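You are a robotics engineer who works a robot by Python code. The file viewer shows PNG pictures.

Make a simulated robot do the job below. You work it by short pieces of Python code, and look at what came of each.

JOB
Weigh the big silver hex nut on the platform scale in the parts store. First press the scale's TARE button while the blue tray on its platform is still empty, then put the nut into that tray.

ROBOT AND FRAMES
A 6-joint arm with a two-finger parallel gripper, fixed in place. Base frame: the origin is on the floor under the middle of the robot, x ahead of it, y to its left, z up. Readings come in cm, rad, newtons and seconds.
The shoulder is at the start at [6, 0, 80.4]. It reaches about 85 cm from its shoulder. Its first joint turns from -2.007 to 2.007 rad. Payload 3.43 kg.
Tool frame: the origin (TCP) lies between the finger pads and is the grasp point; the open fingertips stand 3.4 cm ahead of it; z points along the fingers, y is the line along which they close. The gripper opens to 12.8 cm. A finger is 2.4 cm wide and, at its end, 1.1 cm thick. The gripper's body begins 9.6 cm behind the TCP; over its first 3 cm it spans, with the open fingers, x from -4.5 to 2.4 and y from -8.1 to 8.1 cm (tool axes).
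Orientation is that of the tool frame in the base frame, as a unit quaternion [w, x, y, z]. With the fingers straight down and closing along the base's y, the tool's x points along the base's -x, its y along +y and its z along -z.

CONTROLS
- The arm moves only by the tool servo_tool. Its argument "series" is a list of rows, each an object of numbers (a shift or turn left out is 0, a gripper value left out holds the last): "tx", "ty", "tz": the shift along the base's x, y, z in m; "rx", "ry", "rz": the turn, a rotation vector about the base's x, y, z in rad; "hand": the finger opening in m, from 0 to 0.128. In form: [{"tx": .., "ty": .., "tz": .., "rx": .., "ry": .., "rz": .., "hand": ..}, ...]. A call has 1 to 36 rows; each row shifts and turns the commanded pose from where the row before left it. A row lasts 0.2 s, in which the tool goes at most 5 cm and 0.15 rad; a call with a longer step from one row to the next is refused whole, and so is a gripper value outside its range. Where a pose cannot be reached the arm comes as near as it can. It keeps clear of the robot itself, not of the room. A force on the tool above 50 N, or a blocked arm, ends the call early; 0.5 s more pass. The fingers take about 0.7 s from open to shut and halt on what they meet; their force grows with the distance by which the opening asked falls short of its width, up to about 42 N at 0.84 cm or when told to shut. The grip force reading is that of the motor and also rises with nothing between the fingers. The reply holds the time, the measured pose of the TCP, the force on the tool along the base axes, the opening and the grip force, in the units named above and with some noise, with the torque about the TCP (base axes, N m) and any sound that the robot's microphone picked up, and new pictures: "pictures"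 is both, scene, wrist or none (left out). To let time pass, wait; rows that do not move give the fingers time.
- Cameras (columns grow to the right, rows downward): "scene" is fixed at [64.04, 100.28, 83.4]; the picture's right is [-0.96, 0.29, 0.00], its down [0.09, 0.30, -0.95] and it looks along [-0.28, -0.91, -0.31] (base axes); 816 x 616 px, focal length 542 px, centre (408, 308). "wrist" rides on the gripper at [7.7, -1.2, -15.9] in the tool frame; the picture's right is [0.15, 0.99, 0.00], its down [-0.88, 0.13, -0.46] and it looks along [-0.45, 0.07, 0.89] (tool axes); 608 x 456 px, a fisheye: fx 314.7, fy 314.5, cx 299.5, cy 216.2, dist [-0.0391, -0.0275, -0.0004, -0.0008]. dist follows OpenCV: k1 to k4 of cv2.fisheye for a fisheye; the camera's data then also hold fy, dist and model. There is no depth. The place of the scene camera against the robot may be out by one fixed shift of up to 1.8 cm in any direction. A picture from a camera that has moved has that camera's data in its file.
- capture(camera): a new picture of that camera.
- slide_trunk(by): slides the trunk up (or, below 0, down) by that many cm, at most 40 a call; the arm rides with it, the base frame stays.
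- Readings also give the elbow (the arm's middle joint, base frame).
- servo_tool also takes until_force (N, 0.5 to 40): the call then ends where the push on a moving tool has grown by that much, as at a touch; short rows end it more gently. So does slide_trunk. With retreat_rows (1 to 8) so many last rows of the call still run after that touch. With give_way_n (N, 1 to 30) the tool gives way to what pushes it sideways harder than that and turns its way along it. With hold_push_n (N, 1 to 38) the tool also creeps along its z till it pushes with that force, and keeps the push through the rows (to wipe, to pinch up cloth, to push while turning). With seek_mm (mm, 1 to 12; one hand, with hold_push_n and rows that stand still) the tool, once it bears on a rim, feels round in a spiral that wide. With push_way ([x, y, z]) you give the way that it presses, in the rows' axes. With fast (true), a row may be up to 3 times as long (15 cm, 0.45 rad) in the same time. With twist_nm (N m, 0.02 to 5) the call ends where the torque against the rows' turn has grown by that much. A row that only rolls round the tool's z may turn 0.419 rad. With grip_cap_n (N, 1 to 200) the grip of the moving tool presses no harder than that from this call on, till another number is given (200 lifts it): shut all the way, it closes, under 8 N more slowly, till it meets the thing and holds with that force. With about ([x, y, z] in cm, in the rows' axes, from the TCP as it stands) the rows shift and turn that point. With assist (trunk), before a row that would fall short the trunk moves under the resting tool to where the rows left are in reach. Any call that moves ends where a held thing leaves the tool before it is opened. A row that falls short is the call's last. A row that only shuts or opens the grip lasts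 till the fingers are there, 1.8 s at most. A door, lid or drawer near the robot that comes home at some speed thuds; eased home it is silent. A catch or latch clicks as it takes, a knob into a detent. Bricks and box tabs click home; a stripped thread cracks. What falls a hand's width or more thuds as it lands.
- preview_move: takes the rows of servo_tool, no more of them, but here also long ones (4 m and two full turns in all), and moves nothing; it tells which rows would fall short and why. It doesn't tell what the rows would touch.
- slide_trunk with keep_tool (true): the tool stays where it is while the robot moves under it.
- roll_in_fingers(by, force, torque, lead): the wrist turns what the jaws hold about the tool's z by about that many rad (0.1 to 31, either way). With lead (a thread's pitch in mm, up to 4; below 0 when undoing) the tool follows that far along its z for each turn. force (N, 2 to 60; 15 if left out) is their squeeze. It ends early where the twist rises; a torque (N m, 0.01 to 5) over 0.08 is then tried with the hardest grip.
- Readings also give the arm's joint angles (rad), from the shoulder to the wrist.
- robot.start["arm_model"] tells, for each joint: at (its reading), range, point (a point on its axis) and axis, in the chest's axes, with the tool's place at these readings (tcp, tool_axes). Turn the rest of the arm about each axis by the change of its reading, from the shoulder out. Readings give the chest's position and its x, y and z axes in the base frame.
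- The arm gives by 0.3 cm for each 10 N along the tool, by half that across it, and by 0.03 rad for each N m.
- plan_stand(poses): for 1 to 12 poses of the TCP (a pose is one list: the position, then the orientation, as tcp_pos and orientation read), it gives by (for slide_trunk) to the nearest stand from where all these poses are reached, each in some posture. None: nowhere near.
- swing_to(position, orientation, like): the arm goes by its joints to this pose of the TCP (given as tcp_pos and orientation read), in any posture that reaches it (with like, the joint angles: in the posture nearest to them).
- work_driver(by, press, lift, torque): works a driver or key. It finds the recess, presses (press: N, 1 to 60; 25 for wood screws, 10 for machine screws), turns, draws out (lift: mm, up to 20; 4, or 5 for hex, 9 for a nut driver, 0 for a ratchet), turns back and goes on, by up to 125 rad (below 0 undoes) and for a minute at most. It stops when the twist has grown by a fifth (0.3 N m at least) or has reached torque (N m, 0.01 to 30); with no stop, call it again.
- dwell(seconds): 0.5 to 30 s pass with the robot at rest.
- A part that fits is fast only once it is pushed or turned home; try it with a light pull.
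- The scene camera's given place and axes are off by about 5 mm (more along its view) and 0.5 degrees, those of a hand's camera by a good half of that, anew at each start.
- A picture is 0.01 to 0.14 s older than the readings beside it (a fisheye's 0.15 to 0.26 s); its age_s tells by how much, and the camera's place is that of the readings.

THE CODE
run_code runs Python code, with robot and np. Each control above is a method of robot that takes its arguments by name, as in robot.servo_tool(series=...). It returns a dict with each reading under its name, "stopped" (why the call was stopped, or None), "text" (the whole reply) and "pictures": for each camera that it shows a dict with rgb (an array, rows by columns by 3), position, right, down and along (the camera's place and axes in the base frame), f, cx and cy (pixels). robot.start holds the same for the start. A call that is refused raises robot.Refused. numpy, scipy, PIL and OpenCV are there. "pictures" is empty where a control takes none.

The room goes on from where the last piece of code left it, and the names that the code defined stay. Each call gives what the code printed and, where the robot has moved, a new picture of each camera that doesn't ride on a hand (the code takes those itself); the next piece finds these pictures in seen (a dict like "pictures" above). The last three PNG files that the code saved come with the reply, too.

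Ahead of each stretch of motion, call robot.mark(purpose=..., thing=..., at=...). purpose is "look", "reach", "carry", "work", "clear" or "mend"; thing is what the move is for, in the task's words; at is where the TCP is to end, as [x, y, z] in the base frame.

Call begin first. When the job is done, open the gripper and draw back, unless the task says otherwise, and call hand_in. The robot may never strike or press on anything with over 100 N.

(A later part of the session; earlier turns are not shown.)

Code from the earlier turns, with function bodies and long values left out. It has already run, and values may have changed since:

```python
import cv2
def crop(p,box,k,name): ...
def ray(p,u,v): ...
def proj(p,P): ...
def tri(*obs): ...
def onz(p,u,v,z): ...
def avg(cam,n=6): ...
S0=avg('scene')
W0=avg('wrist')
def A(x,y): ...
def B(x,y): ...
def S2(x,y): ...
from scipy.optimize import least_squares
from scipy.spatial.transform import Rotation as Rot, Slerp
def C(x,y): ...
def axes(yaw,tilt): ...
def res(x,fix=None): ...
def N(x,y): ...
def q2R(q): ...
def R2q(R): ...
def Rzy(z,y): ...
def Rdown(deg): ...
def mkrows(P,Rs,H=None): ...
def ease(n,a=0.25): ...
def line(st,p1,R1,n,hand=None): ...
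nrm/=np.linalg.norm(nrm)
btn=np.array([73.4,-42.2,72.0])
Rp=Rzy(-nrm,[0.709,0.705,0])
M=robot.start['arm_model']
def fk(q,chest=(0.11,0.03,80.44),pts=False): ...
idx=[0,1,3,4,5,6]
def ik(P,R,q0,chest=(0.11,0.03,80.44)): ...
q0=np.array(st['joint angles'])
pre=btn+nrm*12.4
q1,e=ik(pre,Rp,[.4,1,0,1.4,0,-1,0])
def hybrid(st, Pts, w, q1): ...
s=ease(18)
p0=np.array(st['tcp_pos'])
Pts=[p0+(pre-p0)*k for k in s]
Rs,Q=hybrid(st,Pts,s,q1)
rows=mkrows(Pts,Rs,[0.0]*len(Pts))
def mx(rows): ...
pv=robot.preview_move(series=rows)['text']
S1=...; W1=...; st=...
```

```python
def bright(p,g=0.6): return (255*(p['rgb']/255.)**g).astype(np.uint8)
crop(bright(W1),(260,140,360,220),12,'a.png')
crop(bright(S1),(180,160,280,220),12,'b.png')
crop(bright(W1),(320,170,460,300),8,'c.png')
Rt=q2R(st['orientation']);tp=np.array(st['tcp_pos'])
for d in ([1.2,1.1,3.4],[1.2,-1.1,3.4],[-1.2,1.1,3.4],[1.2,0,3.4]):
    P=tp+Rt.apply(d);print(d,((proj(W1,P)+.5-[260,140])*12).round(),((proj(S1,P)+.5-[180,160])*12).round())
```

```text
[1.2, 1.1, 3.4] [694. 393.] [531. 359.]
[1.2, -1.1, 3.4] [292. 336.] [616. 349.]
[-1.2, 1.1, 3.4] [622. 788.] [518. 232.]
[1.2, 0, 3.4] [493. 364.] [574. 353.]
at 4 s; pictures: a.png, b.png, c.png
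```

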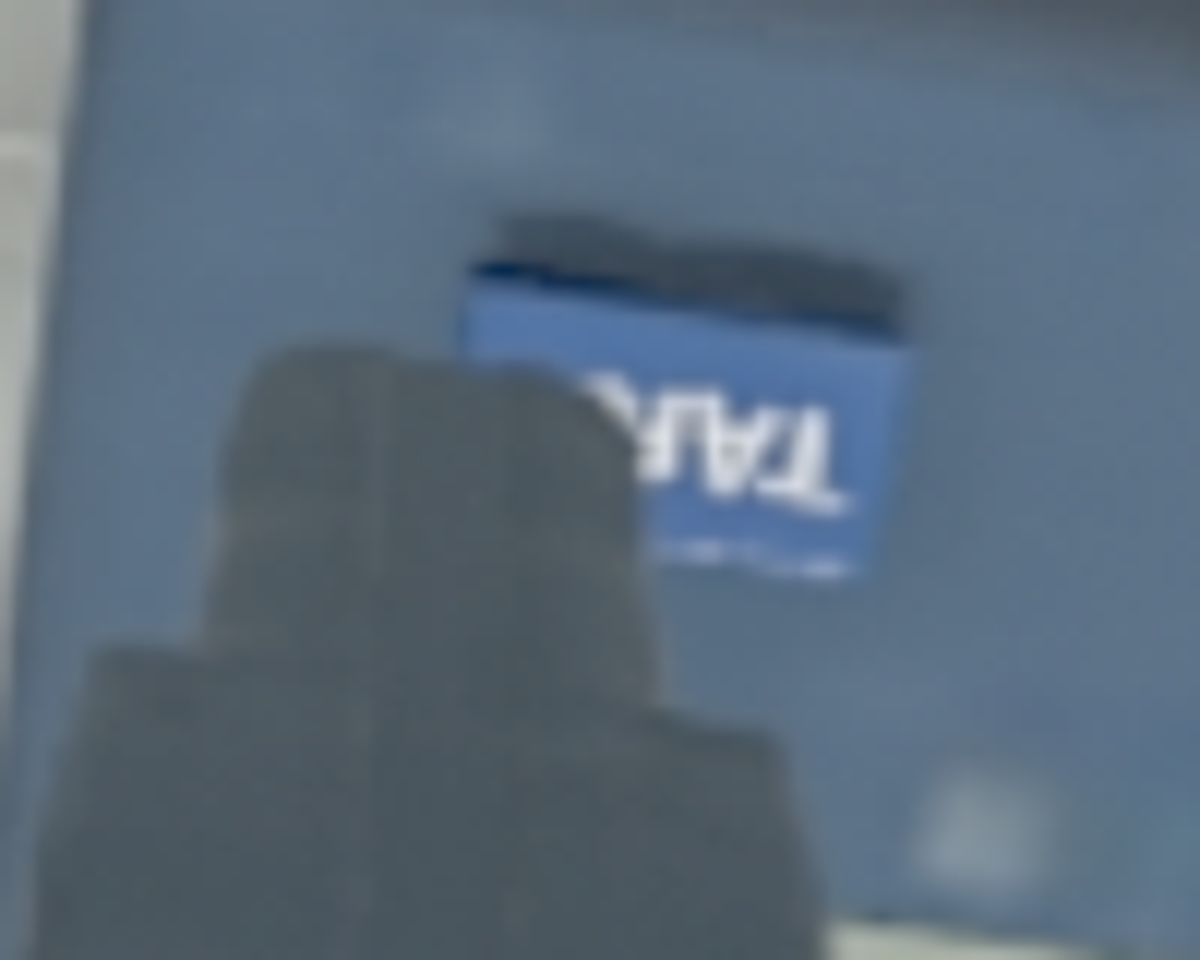

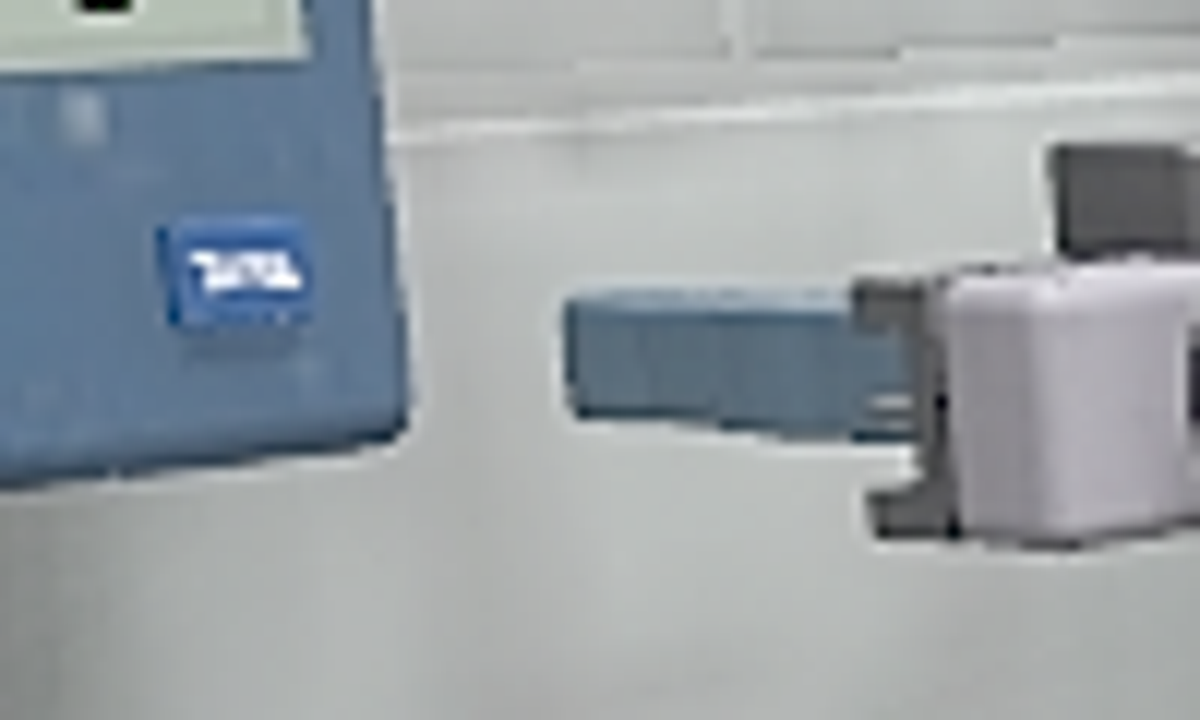

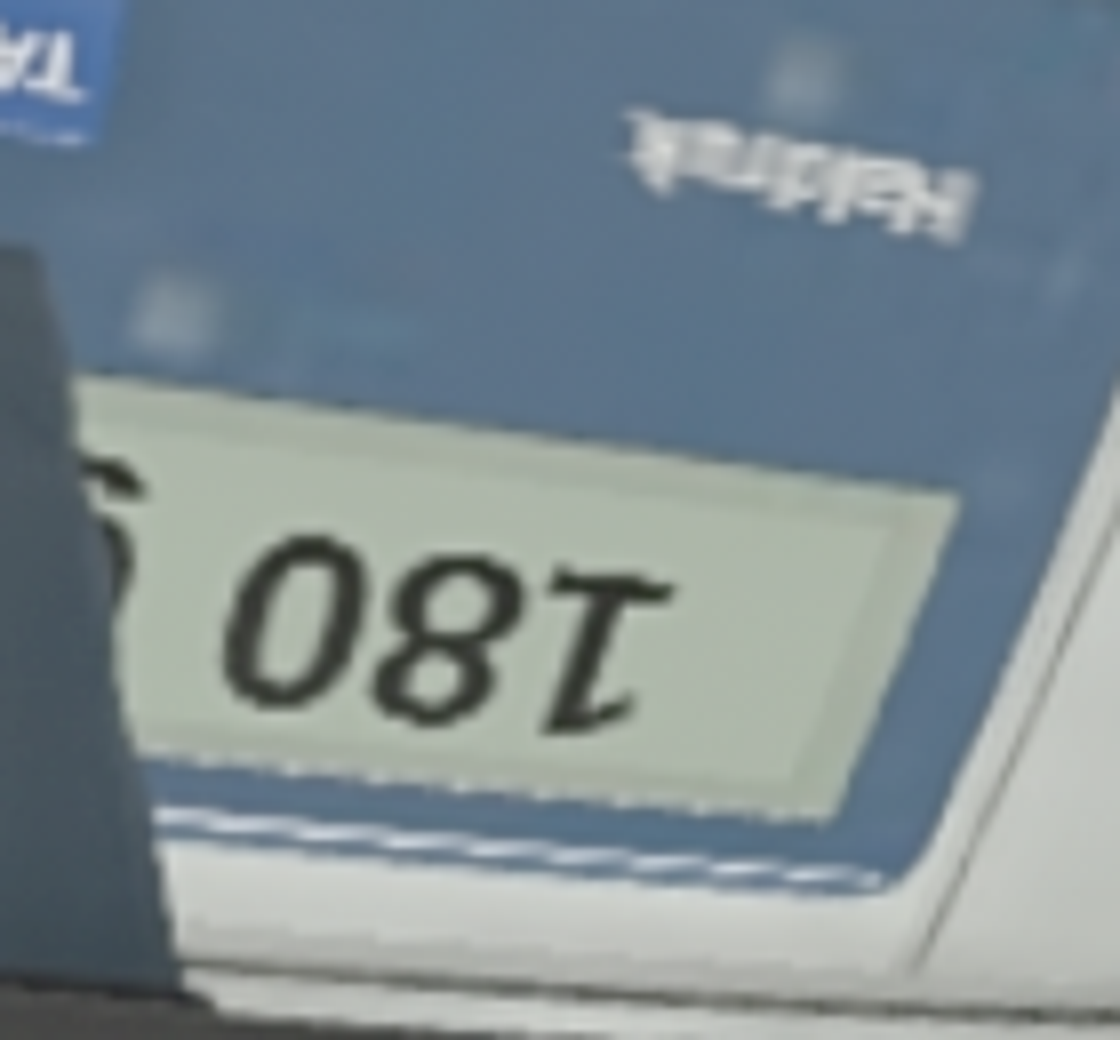

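```python
crop(bright(W0),(150,135,230,215),12,'a.png')
crop(bright(W0),(360,165,440,245),12,'b.png')
crop(bright(S0),(315,60,395,150),12,'c.png')
R0=q2R(robot.start['orientation']);t0=np.array(robot.start['tcp_pos'])
for d in ([1.2,-6.4,3.4],[-1.2,-6.4,3.4]): print(d,((proj(W0,t0+R0.apply(d))+.5-[150,135])*12).round())
for d in ([1.2,6.4,3.4],[-1.2,6.4,3.4]): print(d,((proj(W0,t0+R0.apply(d))+.5-[360,165])*12).round())
for d in ([1.2,7.3,3.4],[-1.2,7.3,3.4],[1.2,-6.4,3.4],[1.2,-7.4,3.4]): print(d,((proj(S0,t0+R0.apply(d))+.5-[315,60])*12).round())
```

```text
[1.2, -6.4, 3.4] [672. 304.]
[-1.2, -6.4, 3.4] [658. 702.]
[1.2, 6.4, 3.4] [427. 262.]
[-1.2, 6.4, 3.4] [321. 634.]
[1.2, 7.3, 3.4] [558. 813.]
[-1.2, 7.3, 3.4] [429. 812.]
[1.2, -6.4, 3.4] [416. 818.]
[1.2, -7.4, 3.4] [406. 818.]
at 4 s; pictures: a.png, b.png, c.png
```

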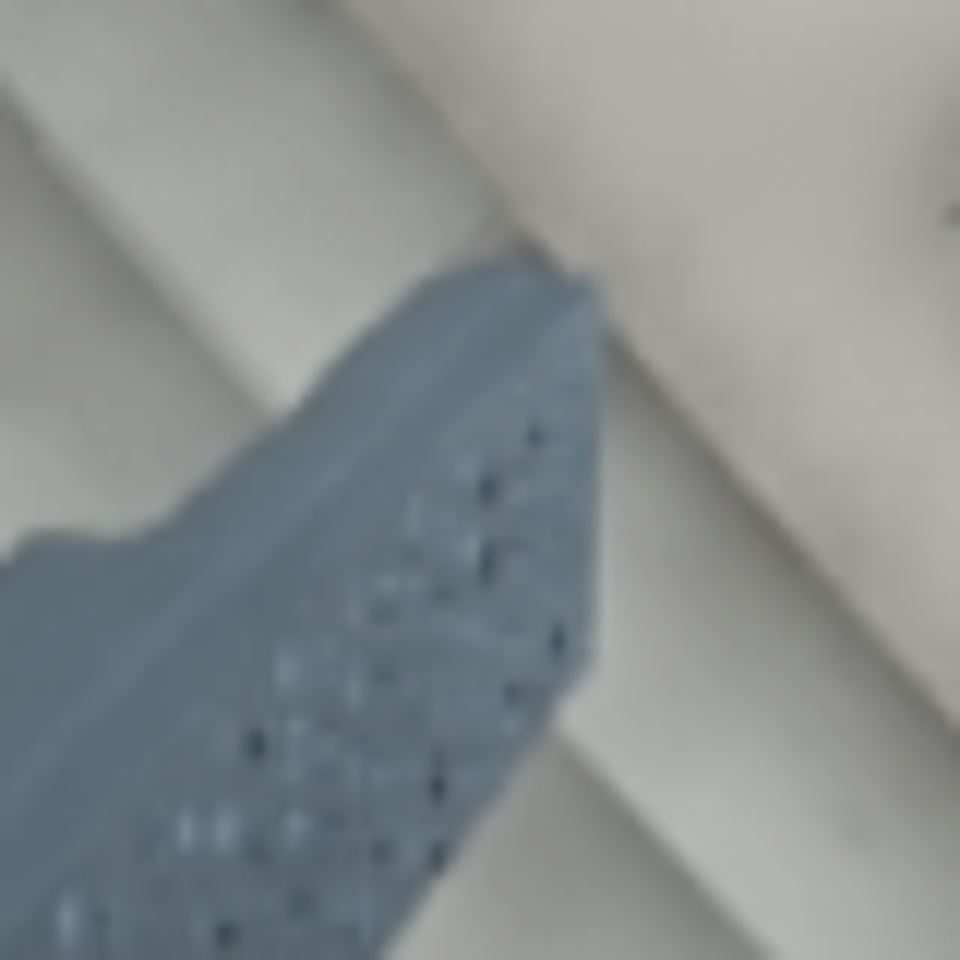

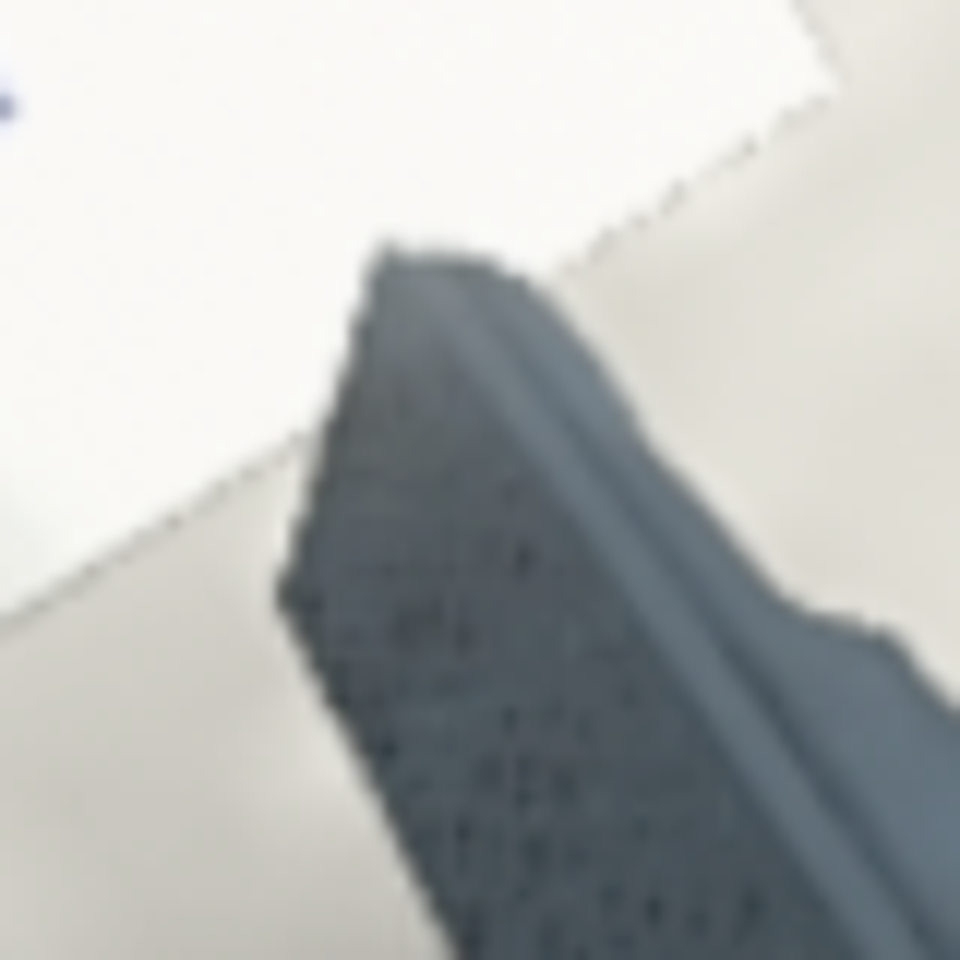

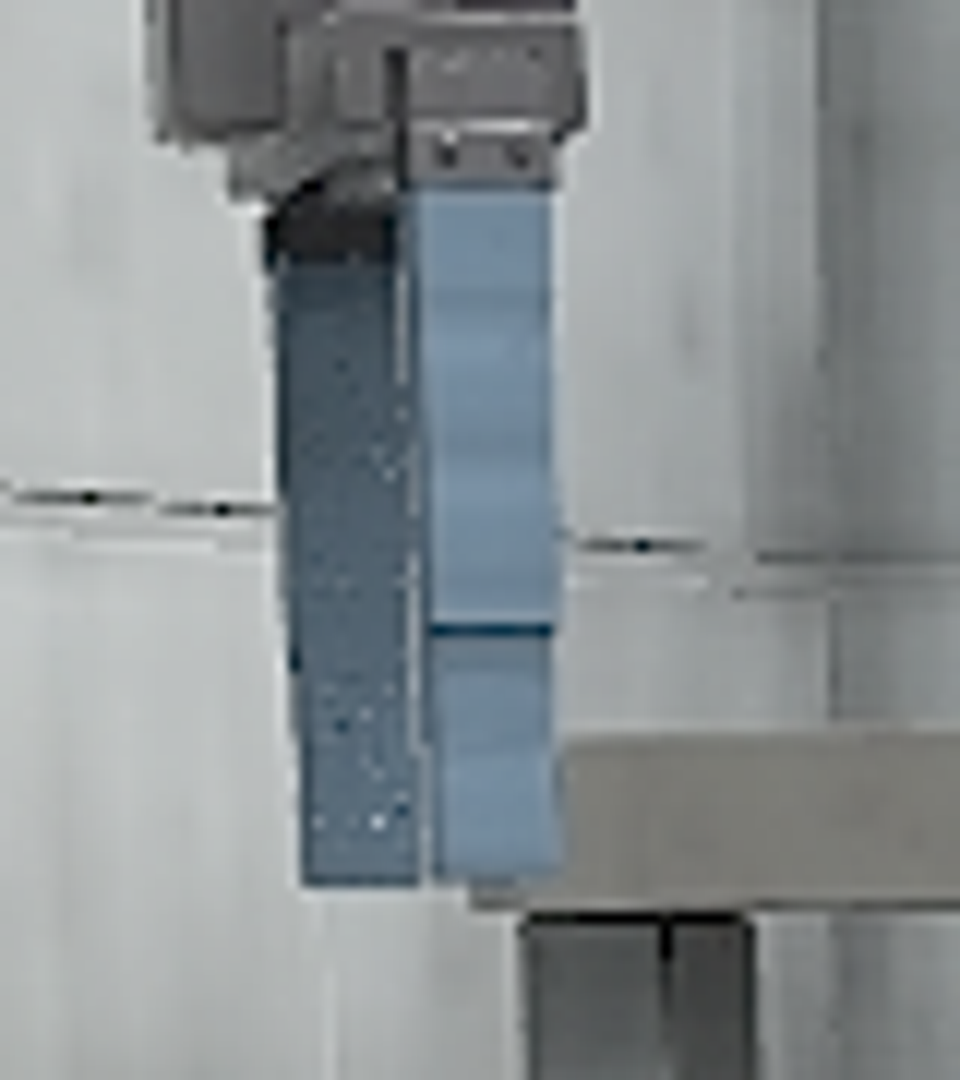

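```python
W0['st']=robot.start;W1['st']=st;st1=st
def cp(p,x0,y0,k): return lambda x,y:(p,x0+x/k-.5,y0+y/k-.5)
def corr(p,x):
    q=dict(p)
    if 'st' in p:
        Rt=q2R(p['st']['orientation']);dR=Rot.from_rotvec(Rt.apply(x[9:12]));q['position']=p['position']+Rt.apply(x[6:9])
    else:
        dR=Rot.from_rotvec(x[3:6]);q['position']=p['position']+x[0:3]
    for k in ('right','down','along'): q[k]=dR.apply(p[k])
    return q
def tool(s,d): return np.array(s['tcp_pos'])+q2R(s['orientation']).apply(d)
a=cp(W0,150,135,12);b=cp(W0,360,165,12);c=cp(S0,315,60,12);d=cp(W1,260,140,12);e=cp(S0,180,160,12);g=cp(W1,320,170,8);h=cp(S0,100,115,8);T=cp(S0,235,410,10);PL=cp(S0,130,380,4)
s0=robot.start
known=[(tool(s0,[1.15,-6.4,3.4]),a(602,283)),(tool(s0,[-1.15,-6.4,3.4]),a(592,662)),(tool(s0,[1.15,6.4,3.4]),b(382,243)),(tool(s0,[-1.15,6.4,3.4]),b(277,597)),
(tool(s0,[1.2,7.1,3.4]),c(563,880)),(tool(s0,[-1.2,7.1,3.4]),c(432,880)),(tool(s0,[1.2,-6.4,3.4]),c(422,887)),
(tool(st1,[1.2,.8,3.4]),e(572,420)),(tool(st1,[-1.2,.8,3.4]),e(562,300)),(tool(st1,[1.2,0,3.4]),d(440,352))]
free={'p1':[A(757,99),PL(1194,268)],'p2':[A(1101,660),PL(766,727)],'p3':[A(503,1041),PL(52,416)],'p4':[A(98,570),PL(580,95)],
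'nut':[B(573,482),N(611,379)],'t1':[A(628,493),T(908,278)],'t2':[A(757,670),T(537,573)],'t3':[A(629,757),T(200,455)],'t4':[A(497,579),T(592,178)],
'bolt':[A(1032,116),S2(940,996)],
'b1':[d(468,282),e(318,318)],'b2':[d(915,345),e(184,330)],'b3':[d(868,580),e(170,222)],
'd1':[g(962,492),h(343,426)],'d2':[g(833,826),h(313,211)],'s1':[g(176,316),h(696,436)],'s2':[g(806,76),h(508,612)]}
def bundle():
    ks=list(free);X0=np.r_[np.zeros(12),np.concatenate([tri(*free[k])[0] for k in ks])]
    def f(x):
        cache={}
        def cc(p):
            if id(p) not in cache: cache[id(p)]=corr(p,x)
            return cache[id(p)]
        r=[x[0:3]/1.0,x[3:6]/.007,x[6:9]/.25,x[9:12]/.005]
        for P,(p,u,v) in known: r.append((proj(cc(p),P)-[u,v])/.6)
        for i,k in enumerate(ks):
            for p,u,v in free[k]: r.append((proj(cc(p),x[12+3*i:15+3*i])-[u,v])/.6)
        return np.concatenate(r)
    s=least_squares(f,X0);print('cam',s.x[:12].round(3),'rms',np.sqrt(np.mean(s.fun**2)).round(2),np.abs(s.fun).max().round(2))
    return s.x[:12],{k:s.x[12+3*i:15+3*i] for i,k in enumerate(ks)}
X,PT=bundle()
for k,v in PT.items(): print(k,v.round(2))
bc=(PT['b1']+PT['b3'])/2;print(bc,q2R(st['orientation']).inv().apply(bc-st['tcp_pos']))
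print([round((PT[k]-bc)@nrm,2) for k in ('b1','b2','b3','d1','d2','s1','s2')])
```

```text
cam [-0.077  0.834  0.212 -0.008 -0.003  0.003 -0.065  0.219  0.138 -0.005
 -0.004 -0.002] rms 0.5 2.33
p1 [ 24.78 -13.62   8.06]
p2 [56.3  17.64  8.01]
p3 [ 92.12 -18.19   8.03]
p4 [ 60.79 -49.48   8.05]
nut [38.48 37.64 23.7 ]
t1 [ 50.09 -17.78  12.85]
t2 [59.88 -7.72 12.83]
t3 [ 66.96 -14.56  12.99]
t4 [ 56.91 -24.64  12.97]
bolt [21.01  4.93  5.17]
b1 [ 72.34 -40.64  72.51]
b2 [ 74.73 -38.34  72.5 ]
b3 [ 74.82 -38.39  74.46]
d1 [ 84.12 -29.76  77.5 ]
d2 [ 84.05 -29.64  83.  ]
s1 [ 76.07 -37.67  76.59]
s2 [ 81.07 -32.73  72.25]
[ 73.57960653 -39.51669997  73.48426791] [-1.61904224  2.13098966 10.43044944]
[np.float64(0.07), np.float64(0.02), np.float64(-0.07), np.float64(-0.51), np.float64(-0.38), np.float64(-0.44), np.float64(-0.47)]
at 4 s; pictures: none, as the robot has not moved
```

```python
near=bc+nrm*(3.4+1.2)
robot.mark(purpose='reach',thing='TARE button',at=[float(x) for x in near])
st=robot.servo_tool(series=line(st,near,Rp,5));print(st['text'])
W2=avg('wrist');W2['st']=st;S2p=avg('scene')
crop(bright(W2),(240,130,360,250),8,'a.png');crop(bright(S2p),(150,140,250,220),10,'b.png')
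for k in ('b1','b2','b3'): print(k,((proj(corr(W2,X),PT[k])+.5-[240,130])*8).round())
print(((proj(corr(W2,X),PT['s1'])+.5-[240,130])*8).round())
if st['stopped'] is None:
    robot.mark(purpose='work',thing='TARE button',at=[float(x) for x in bc+nrm*3.1])
    step=lambda cm:dict(tx=float(-nrm[0]*cm/100),ty=float(-nrm[1]*cm/100))
    st=robot.servo_tool(series=[step(.35)]*2+[step(.15)]*11+[step(-1.0),step(-2.0)],until_force=6,retreat_rows=2);print(st['text'])
```

```text
time: 5.6
tcp_pos: [70.22, -36.14, 73.48]
orientation: [0.654, 0.272, 0.652, -0.271]
ft_force: [0.6, 0.2, 0.2]
wrist_torque: [0.01, 0.02, -0.02]
grip_width: 0.04
finger_force: 30.0
joint angles: [0.375, 1.005, 0.0, 1.396, 0.534, -0.908, -0.349]
elbow: [31.15, -10.17, 93.33]
joints allow a turn about the tool's z of: [3.316, -2.618]
trunk travel left (down, up): [-48.4, 50.6]
chest position: [0.11, 0.03, 80.44]
chest axes: [[1.0, 0.0, 0.0], [0.0, 1.0, 0.0], [0.0, 0.0, 1.0]]
b1 [245. 283.]
b2 [630. 332.]
b3 [594. 532.]
[701. 740.]
time: 9.3
tcp_pos: [69.47, -35.02, 73.64]
orientation: [0.654, 0.272, 0.652, -0.271]
ft_force: [0.3, 0.1, -0.3]
wrist_torque: [0.0, 0.01, 0.0]
grip_width: 0.04
finger_force: 30.1
joint angles: [0.361, 0.97, 0.0, 1.461, 0.536, -0.939, -0.337]
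elbow: [30.77, -9.58, 94.23]
joints allow a turn about the tool's z of: [3.316, -2.618]
a touch in row 12; it went on from row 14
trunk travel left (down, up): [-48.4, 50.6]
chest position: [0.11, 0.02, 80.44]
chest axes: [[1.0, 0.0, 0.0], [0.0, 1.0, 0.0001], [0.0, -0.0001, 1.0]]
heard: click
at 9 s; pictures: scene, a.png, b.png
```

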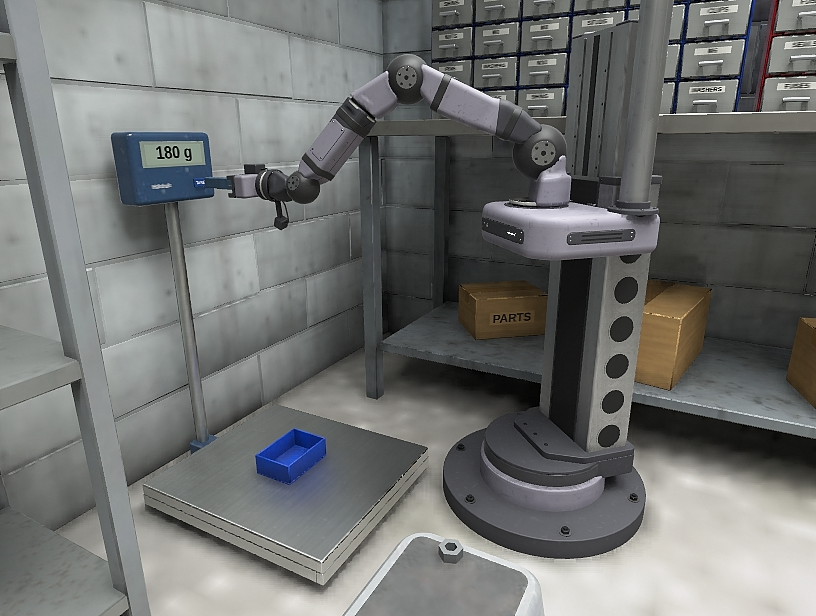

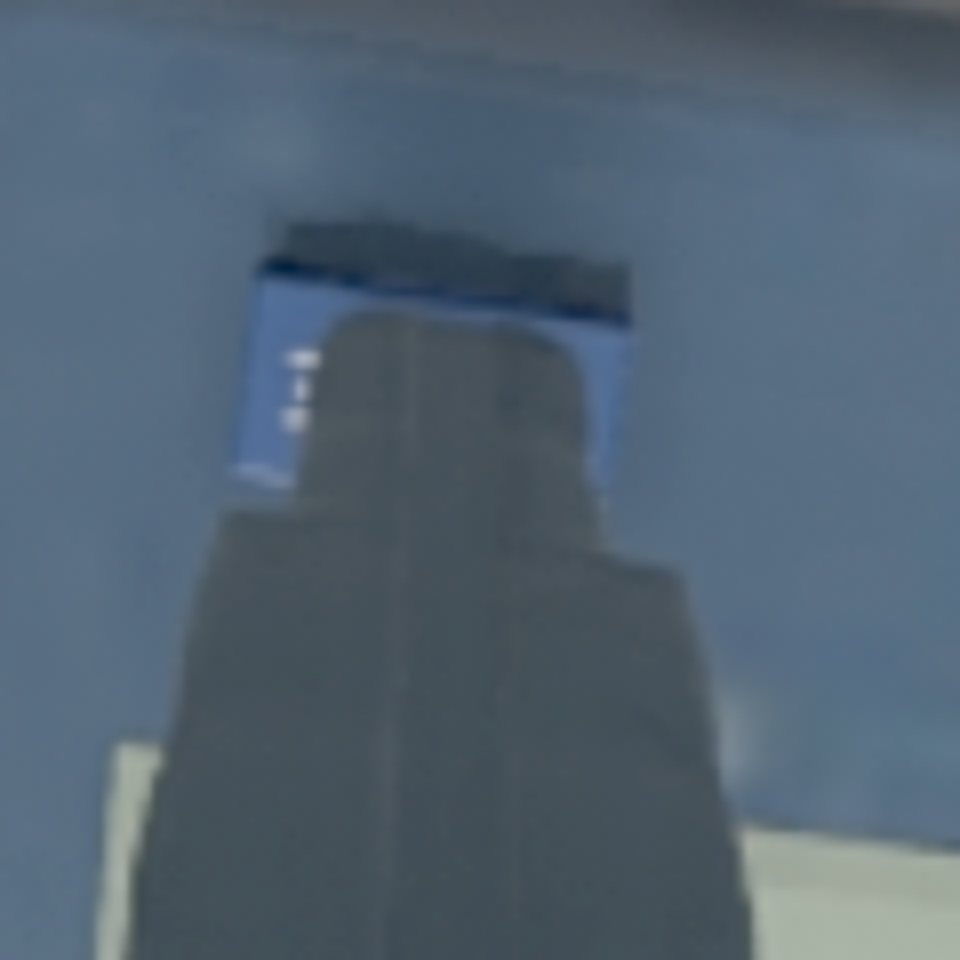

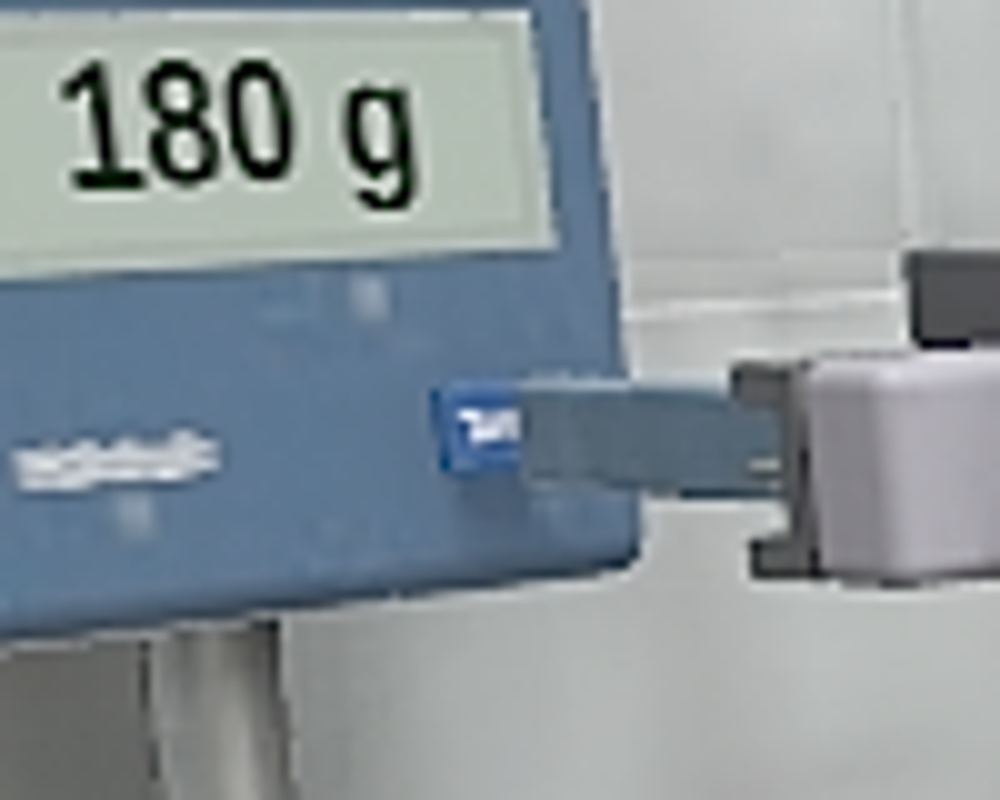

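```python
st=robot.dwell(seconds=1.5);print(st['text'])
crop(avg('scene',3),(100,115,260,225),6,'a.png')
```

```text
time: 10.8
tcp_pos: [69.44, -35.07, 73.61]
orientation: [0.654, 0.272, 0.651, -0.271]
ft_force: [0.4, -0.5, -0.2]
mean force: [-0.07, -0.04, 0.13]
wrist_torque: [0.01, 0.01, 0.05]
grip_width: 0.04
finger_force: 29.5
joint angles: [0.363, 0.972, 0.0, 1.461, 0.536, -0.939, -0.337]
elbow: [30.77, -9.58, 94.23]
trunk travel left (down, up): [-48.4, 50.6]
chest position: [0.11, 0.03, 80.44]
chest axes: [[1.0, 0.0, 0.0], [0.0, 1.0, 0.0], [0.0, 0.0, 1.0]]
at 11 s; pictures: scene, a.png
```

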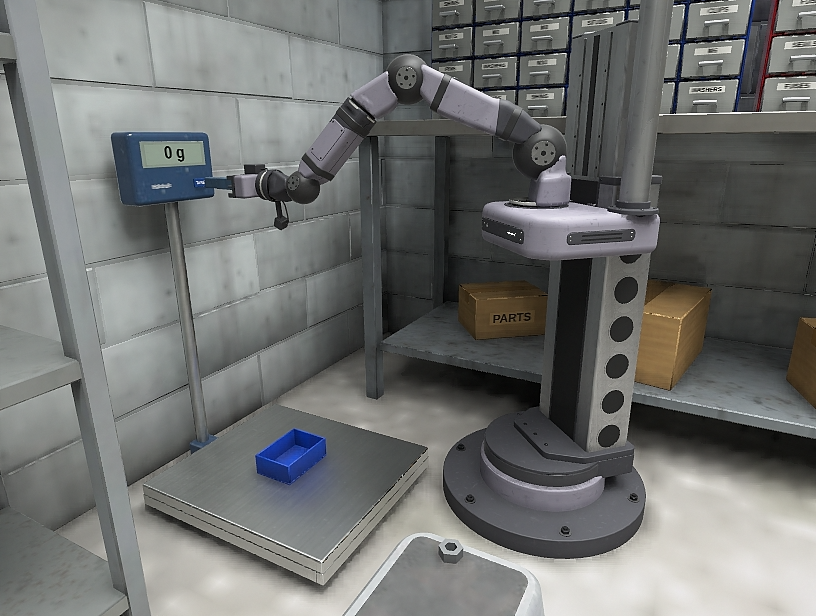

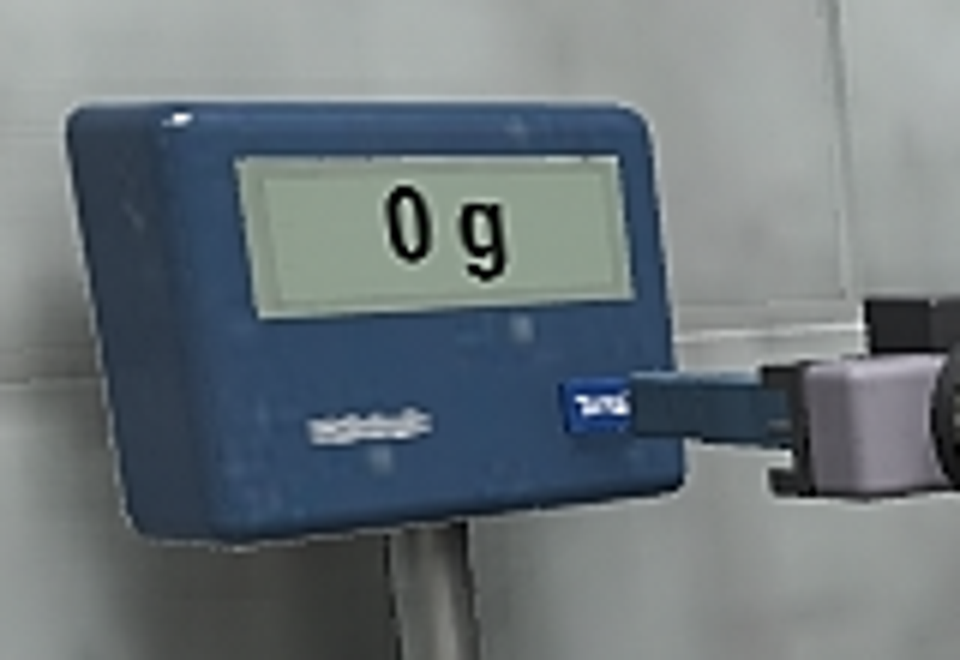

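```python
Sc=corr(S0,X)
leg=onz(Sc,375,398,0);print('bench leg',leg,'front edge dist from origin',leg[:2]@np.array([.709,.705]))
print('box corner',onz(Sc,670,389,20),'shelf',onz(Sc,127,595,12),onz(corr(W0,X),405,260,12))
hx=np.array([onz(Sc,*N(*q)[1:],PT['nut'][2]) for q in [(543,284),(686,293),(762,396),(685,480),(527,467),(461,368)]])
nc=hx.mean(0);ang=np.degrees(np.arctan2((hx-nc)[:,1],(hx-nc)[:,0]));print(nc,ang%60)
yawg=float(np.mean(ang%60)+90);Rg=Rdown(yawg)
above=np.array([nc[0],nc[1],63.5]);p0=np.array(st['tcp_pos'])
q1,e=ik(above,Rg,[-.8,.6,0,1.4,0,1,0]);print(q1.round(2),e)
def bez(ctrl,s):
    ctrl=[np.array(c,float) for c in ctrl]
    def at(t):
        c=ctrl
        while len(c)>1: c=[a+(b-a)*t for a,b in zip(c,c[1:])]
        return c[0]
    t=np.linspace(0,1,400);P=np.array([at(k) for k in t]);L=np.r_[0,np.cumsum(np.linalg.norm(np.diff(P,axis=0),axis=1))]
    return [at(np.interp(k*L[-1],L,t)) for k in s]
s=ease(24,.2);Pts=bez([p0,p0+nrm*12,[52,18,66],above],s)
Rs,Q=hybrid(st,Pts,s,q1);Rs[0]=q2R(st['orientation']);Rs[-1]=Rg
rows=mkrows(Pts,Rs,[0.0]*8+[0.07]*17)
print(Q[::3].round(2),mx(rows))
print([round(float((P+R.apply([0,0,3.4])-bc)@nrm),1) for P,R in zip(Pts,Rs)][:10])
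print(robot.preview_move(series=rows)['text'])
```

```text
bench leg [ 2.78891543e+01 -5.93526728e+01  1.42108547e-14] front edge dist from origin -22.07022386394173
box corner [-38.70642238  -2.97646908  20.        ] shelf [88.28325348 20.12476981 12.        ] [90.29274783 17.56784755 12.        ]
[38.48810777 37.64507945 23.69801044] [36.61468732 38.26084277 34.64974706 38.1223416  35.68297756 36.50172257]
[-0.86  0.7   0.    1.41  0.    1.04  0.22] 2.005428898180628e-11
[[ 0.36  0.97  0.    1.47  0.54 -0.94 -0.34]
 [ 0.35  0.81  0.    1.68  0.51 -0.84 -0.31]
 [ 0.28  0.5   0.    2.01  0.44 -0.57 -0.23]
 [ 0.15  0.3   0.    2.18  0.35 -0.26 -0.15]
 [-0.02  0.22  0.    2.2   0.27  0.05 -0.06]
 [-0.25  0.26  0.    2.08  0.18  0.36  0.03]
 [-0.52  0.42  0.    1.84  0.1   0.67  0.12]
 [-0.77  0.62  0.    1.53  0.03  0.94  0.19]
 [-0.86  0.7   0.    1.41  0.    1.04  0.22]] (np.float64(0.04164067061089751), np.float64(0.12044525014524544))
[2.7, 3.1, 4.4, 6.6, 9.5, 13.3, 17.3, 21.2, 25.2, 29.2]
every row is in reach
at 11 s; pictures: scene
```

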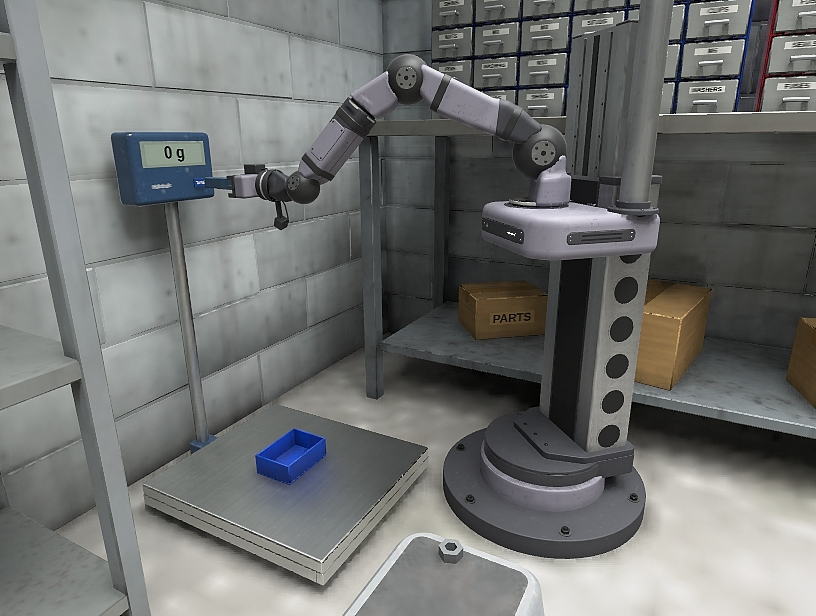

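```python
robot.mark(purpose='reach',thing='big silver hex nut',at=[float(nc[0]),float(nc[1]),25.7])
st=robot.servo_tool(series=rows);print(st['text'])
if st['stopped'] is None and np.linalg.norm(np.array(st['tcp_pos'])-above)<1:
    W3=avg('wrist');W3['st']=st
    st=robot.slide_trunk(by=-30);print(st['text'])
    W4=avg('wrist');W4['st']=st;S4=avg('scene')
    crop(W3,(0,0,608,456),2,'a.png');crop(W4,(0,0,608,456),2,'b.png')
```

```text
time: 16.0
tcp_pos: [38.54, 37.56, 63.43]
orientation: [0.001, -0.317, 0.949, -0.002]
ft_force: [0.0, 0.1, 0.2]
wrist_torque: [0.01, 0.01, -0.01]
grip_width: 7.01
finger_force: 0.0
joint angles: [-0.859, 0.698, 0.0, 1.407, -0.005, 1.037, 0.218]
elbow: [20.22, 16.53, 101.03]
joints allow a turn about the tool's z of: [2.793, -3.142]
trunk travel left (down, up): [-48.4, 50.6]
chest position: [0.11, 0.03, 80.44]
chest axes: [[1.0, 0.0, -0.0001], [0.0, 1.0, 0.0], [0.0001, 0.0, 1.0]]
time: 20.0
tcp_pos: [38.52, 37.5, 33.51]
orientation: [0.001, -0.317, 0.949, -0.001]
ft_force: [0.3, 0.5, 0.4]
wrist_torque: [-0.01, -0.03, -0.02]
grip_width: 7.01
finger_force: 0.0
joint angles: [-0.859, 0.696, 0.0, 1.408, -0.005, 1.035, 0.216]
elbow: [20.53, 16.62, 71.12]
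trunk travel left (down, up): [-18.4, 80.6]
chest position: [-0.02, 0.04, 50.44]
chest axes: [[1.0, 0.0, 0.0], [0.0, 1.0, 0.0], [0.0, 0.0, 1.0]]
at 20 s; pictures: scene, a.png, b.png
```

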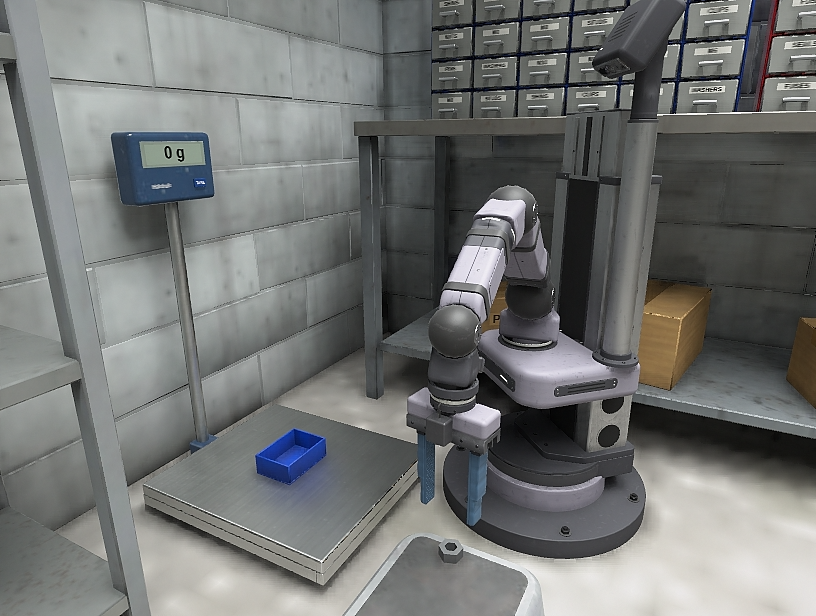

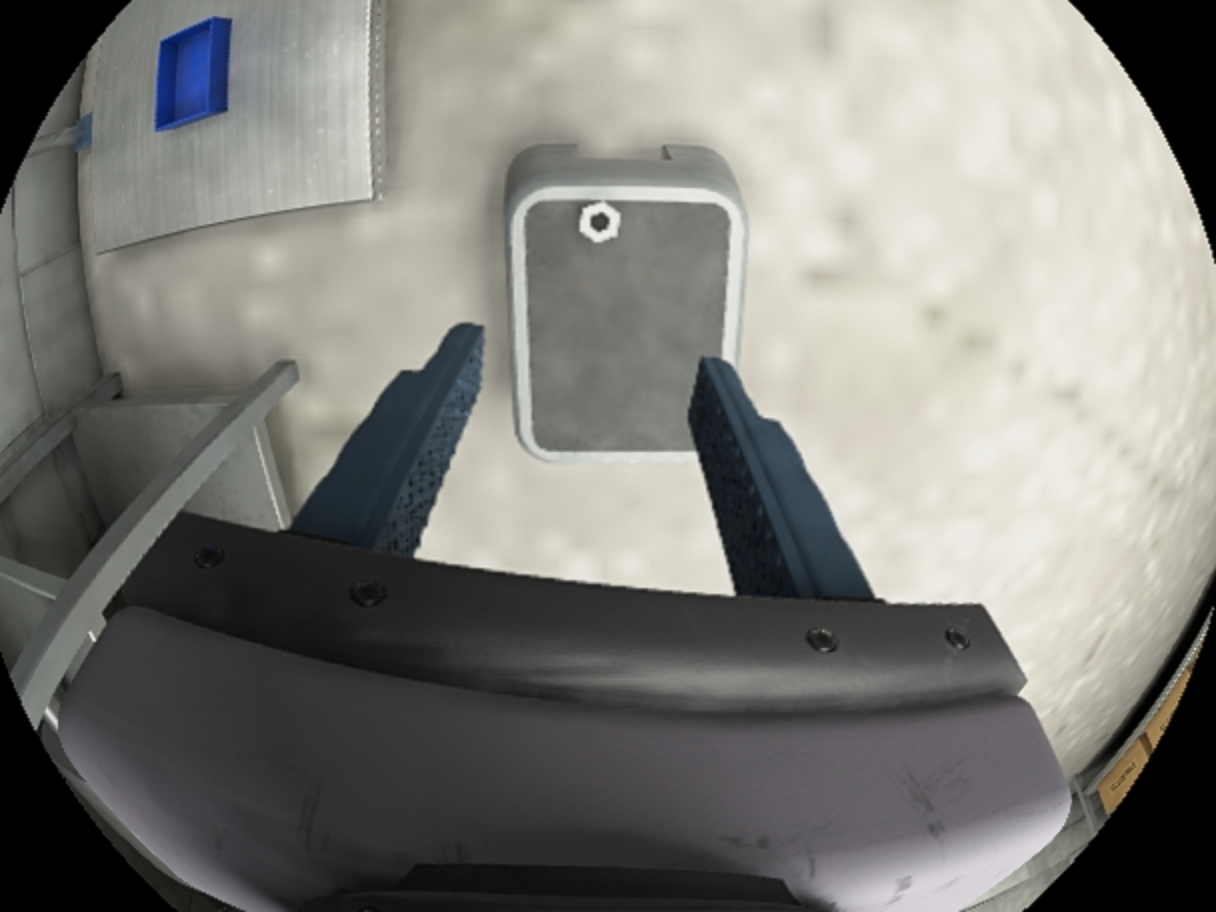

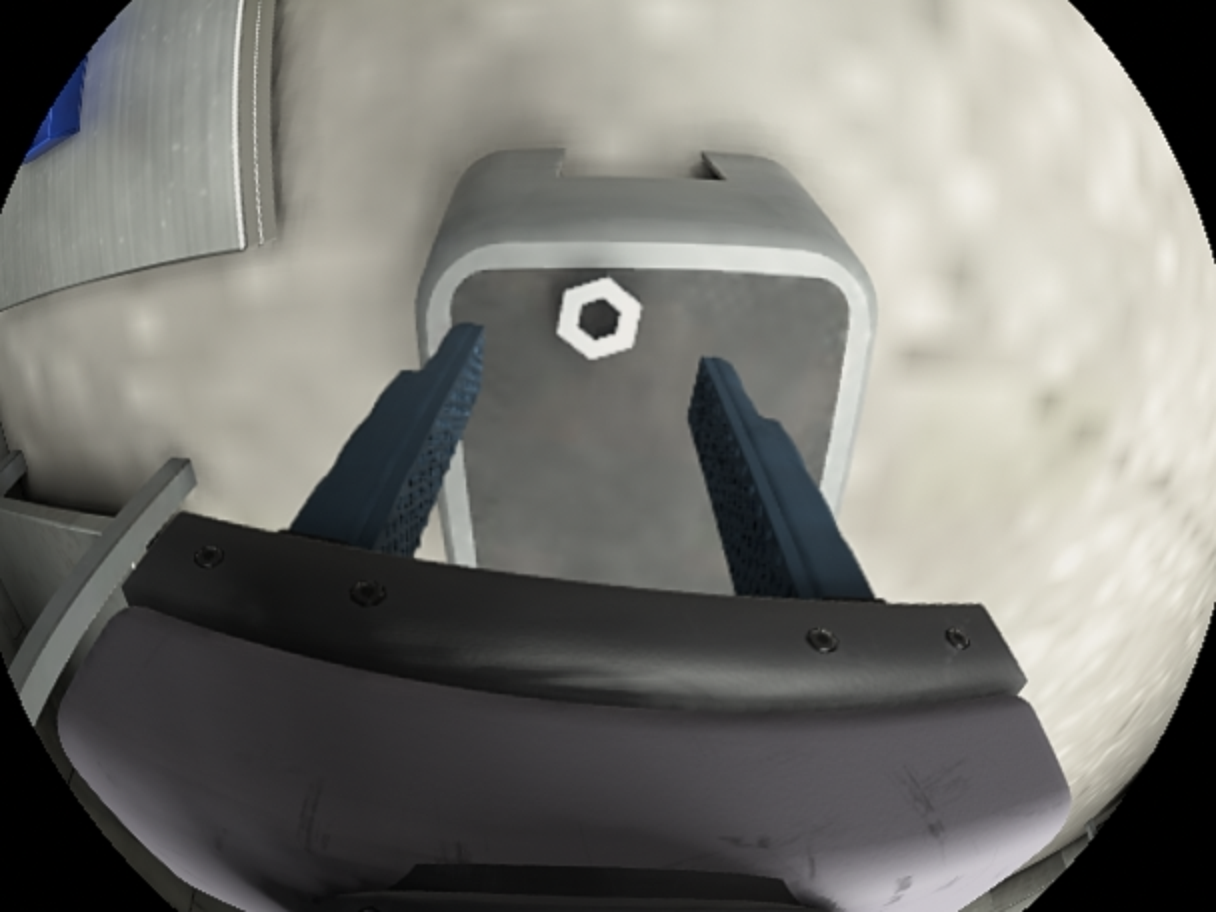

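```python
crop(W4,(265,125,335,195),12,'a.png');crop(S4,(405,470,505,580),10,'b.png');crop(W3,(60,0,200,110),8,'c.png')
def hole(p,u,v,r):
    g=p['rgb'].astype(float).mean(2)[v-r:v+r+1,u-r:u+r+1];m=(g>190).astype(np.uint8)
    n,l=cv2.connectedComponents(1-m,connectivity=4);yy,xx=np.nonzero(l==l[r,r]);return xx.mean()+u-r,yy.mean()+v-r,len(xx)
h4=hole(W4,299,159,22);h3=hole(W3,299,110,10);print(h4,h3)
print(tri((corr(W4,X),*h4[:2]),(corr(W3,X),*h3[:2]),(Sc,*N(611,379)[1:])))
for dd in ([-1.2,-3.5,3.4],[1.2,-3.5,3.4],[-1.2,3.5,3.4],[-1.2,4.3,3.4]): print(dd,((proj(Sc,tool(st,dd))+.5-[405,470])*10).round())
```

```text
(np.float64(299.017094017094), np.float64(159.05128205128204), 351) (np.float64(299.44444444444446), np.float64(110.46913580246914), 81)
(array([38.54, 37.85, 23.88]), [0.08, 0.09, 0.02])
[-1.2, -3.5, 3.4] [223. 361.]
[1.2, -3.5, 3.4] [310. 280.]
[-1.2, 3.5, 3.4] [622. 547.]
[-1.2, 4.3, 3.4] [670. 570.]
at 20 s; pictures: a.png, b.png, c.png
```

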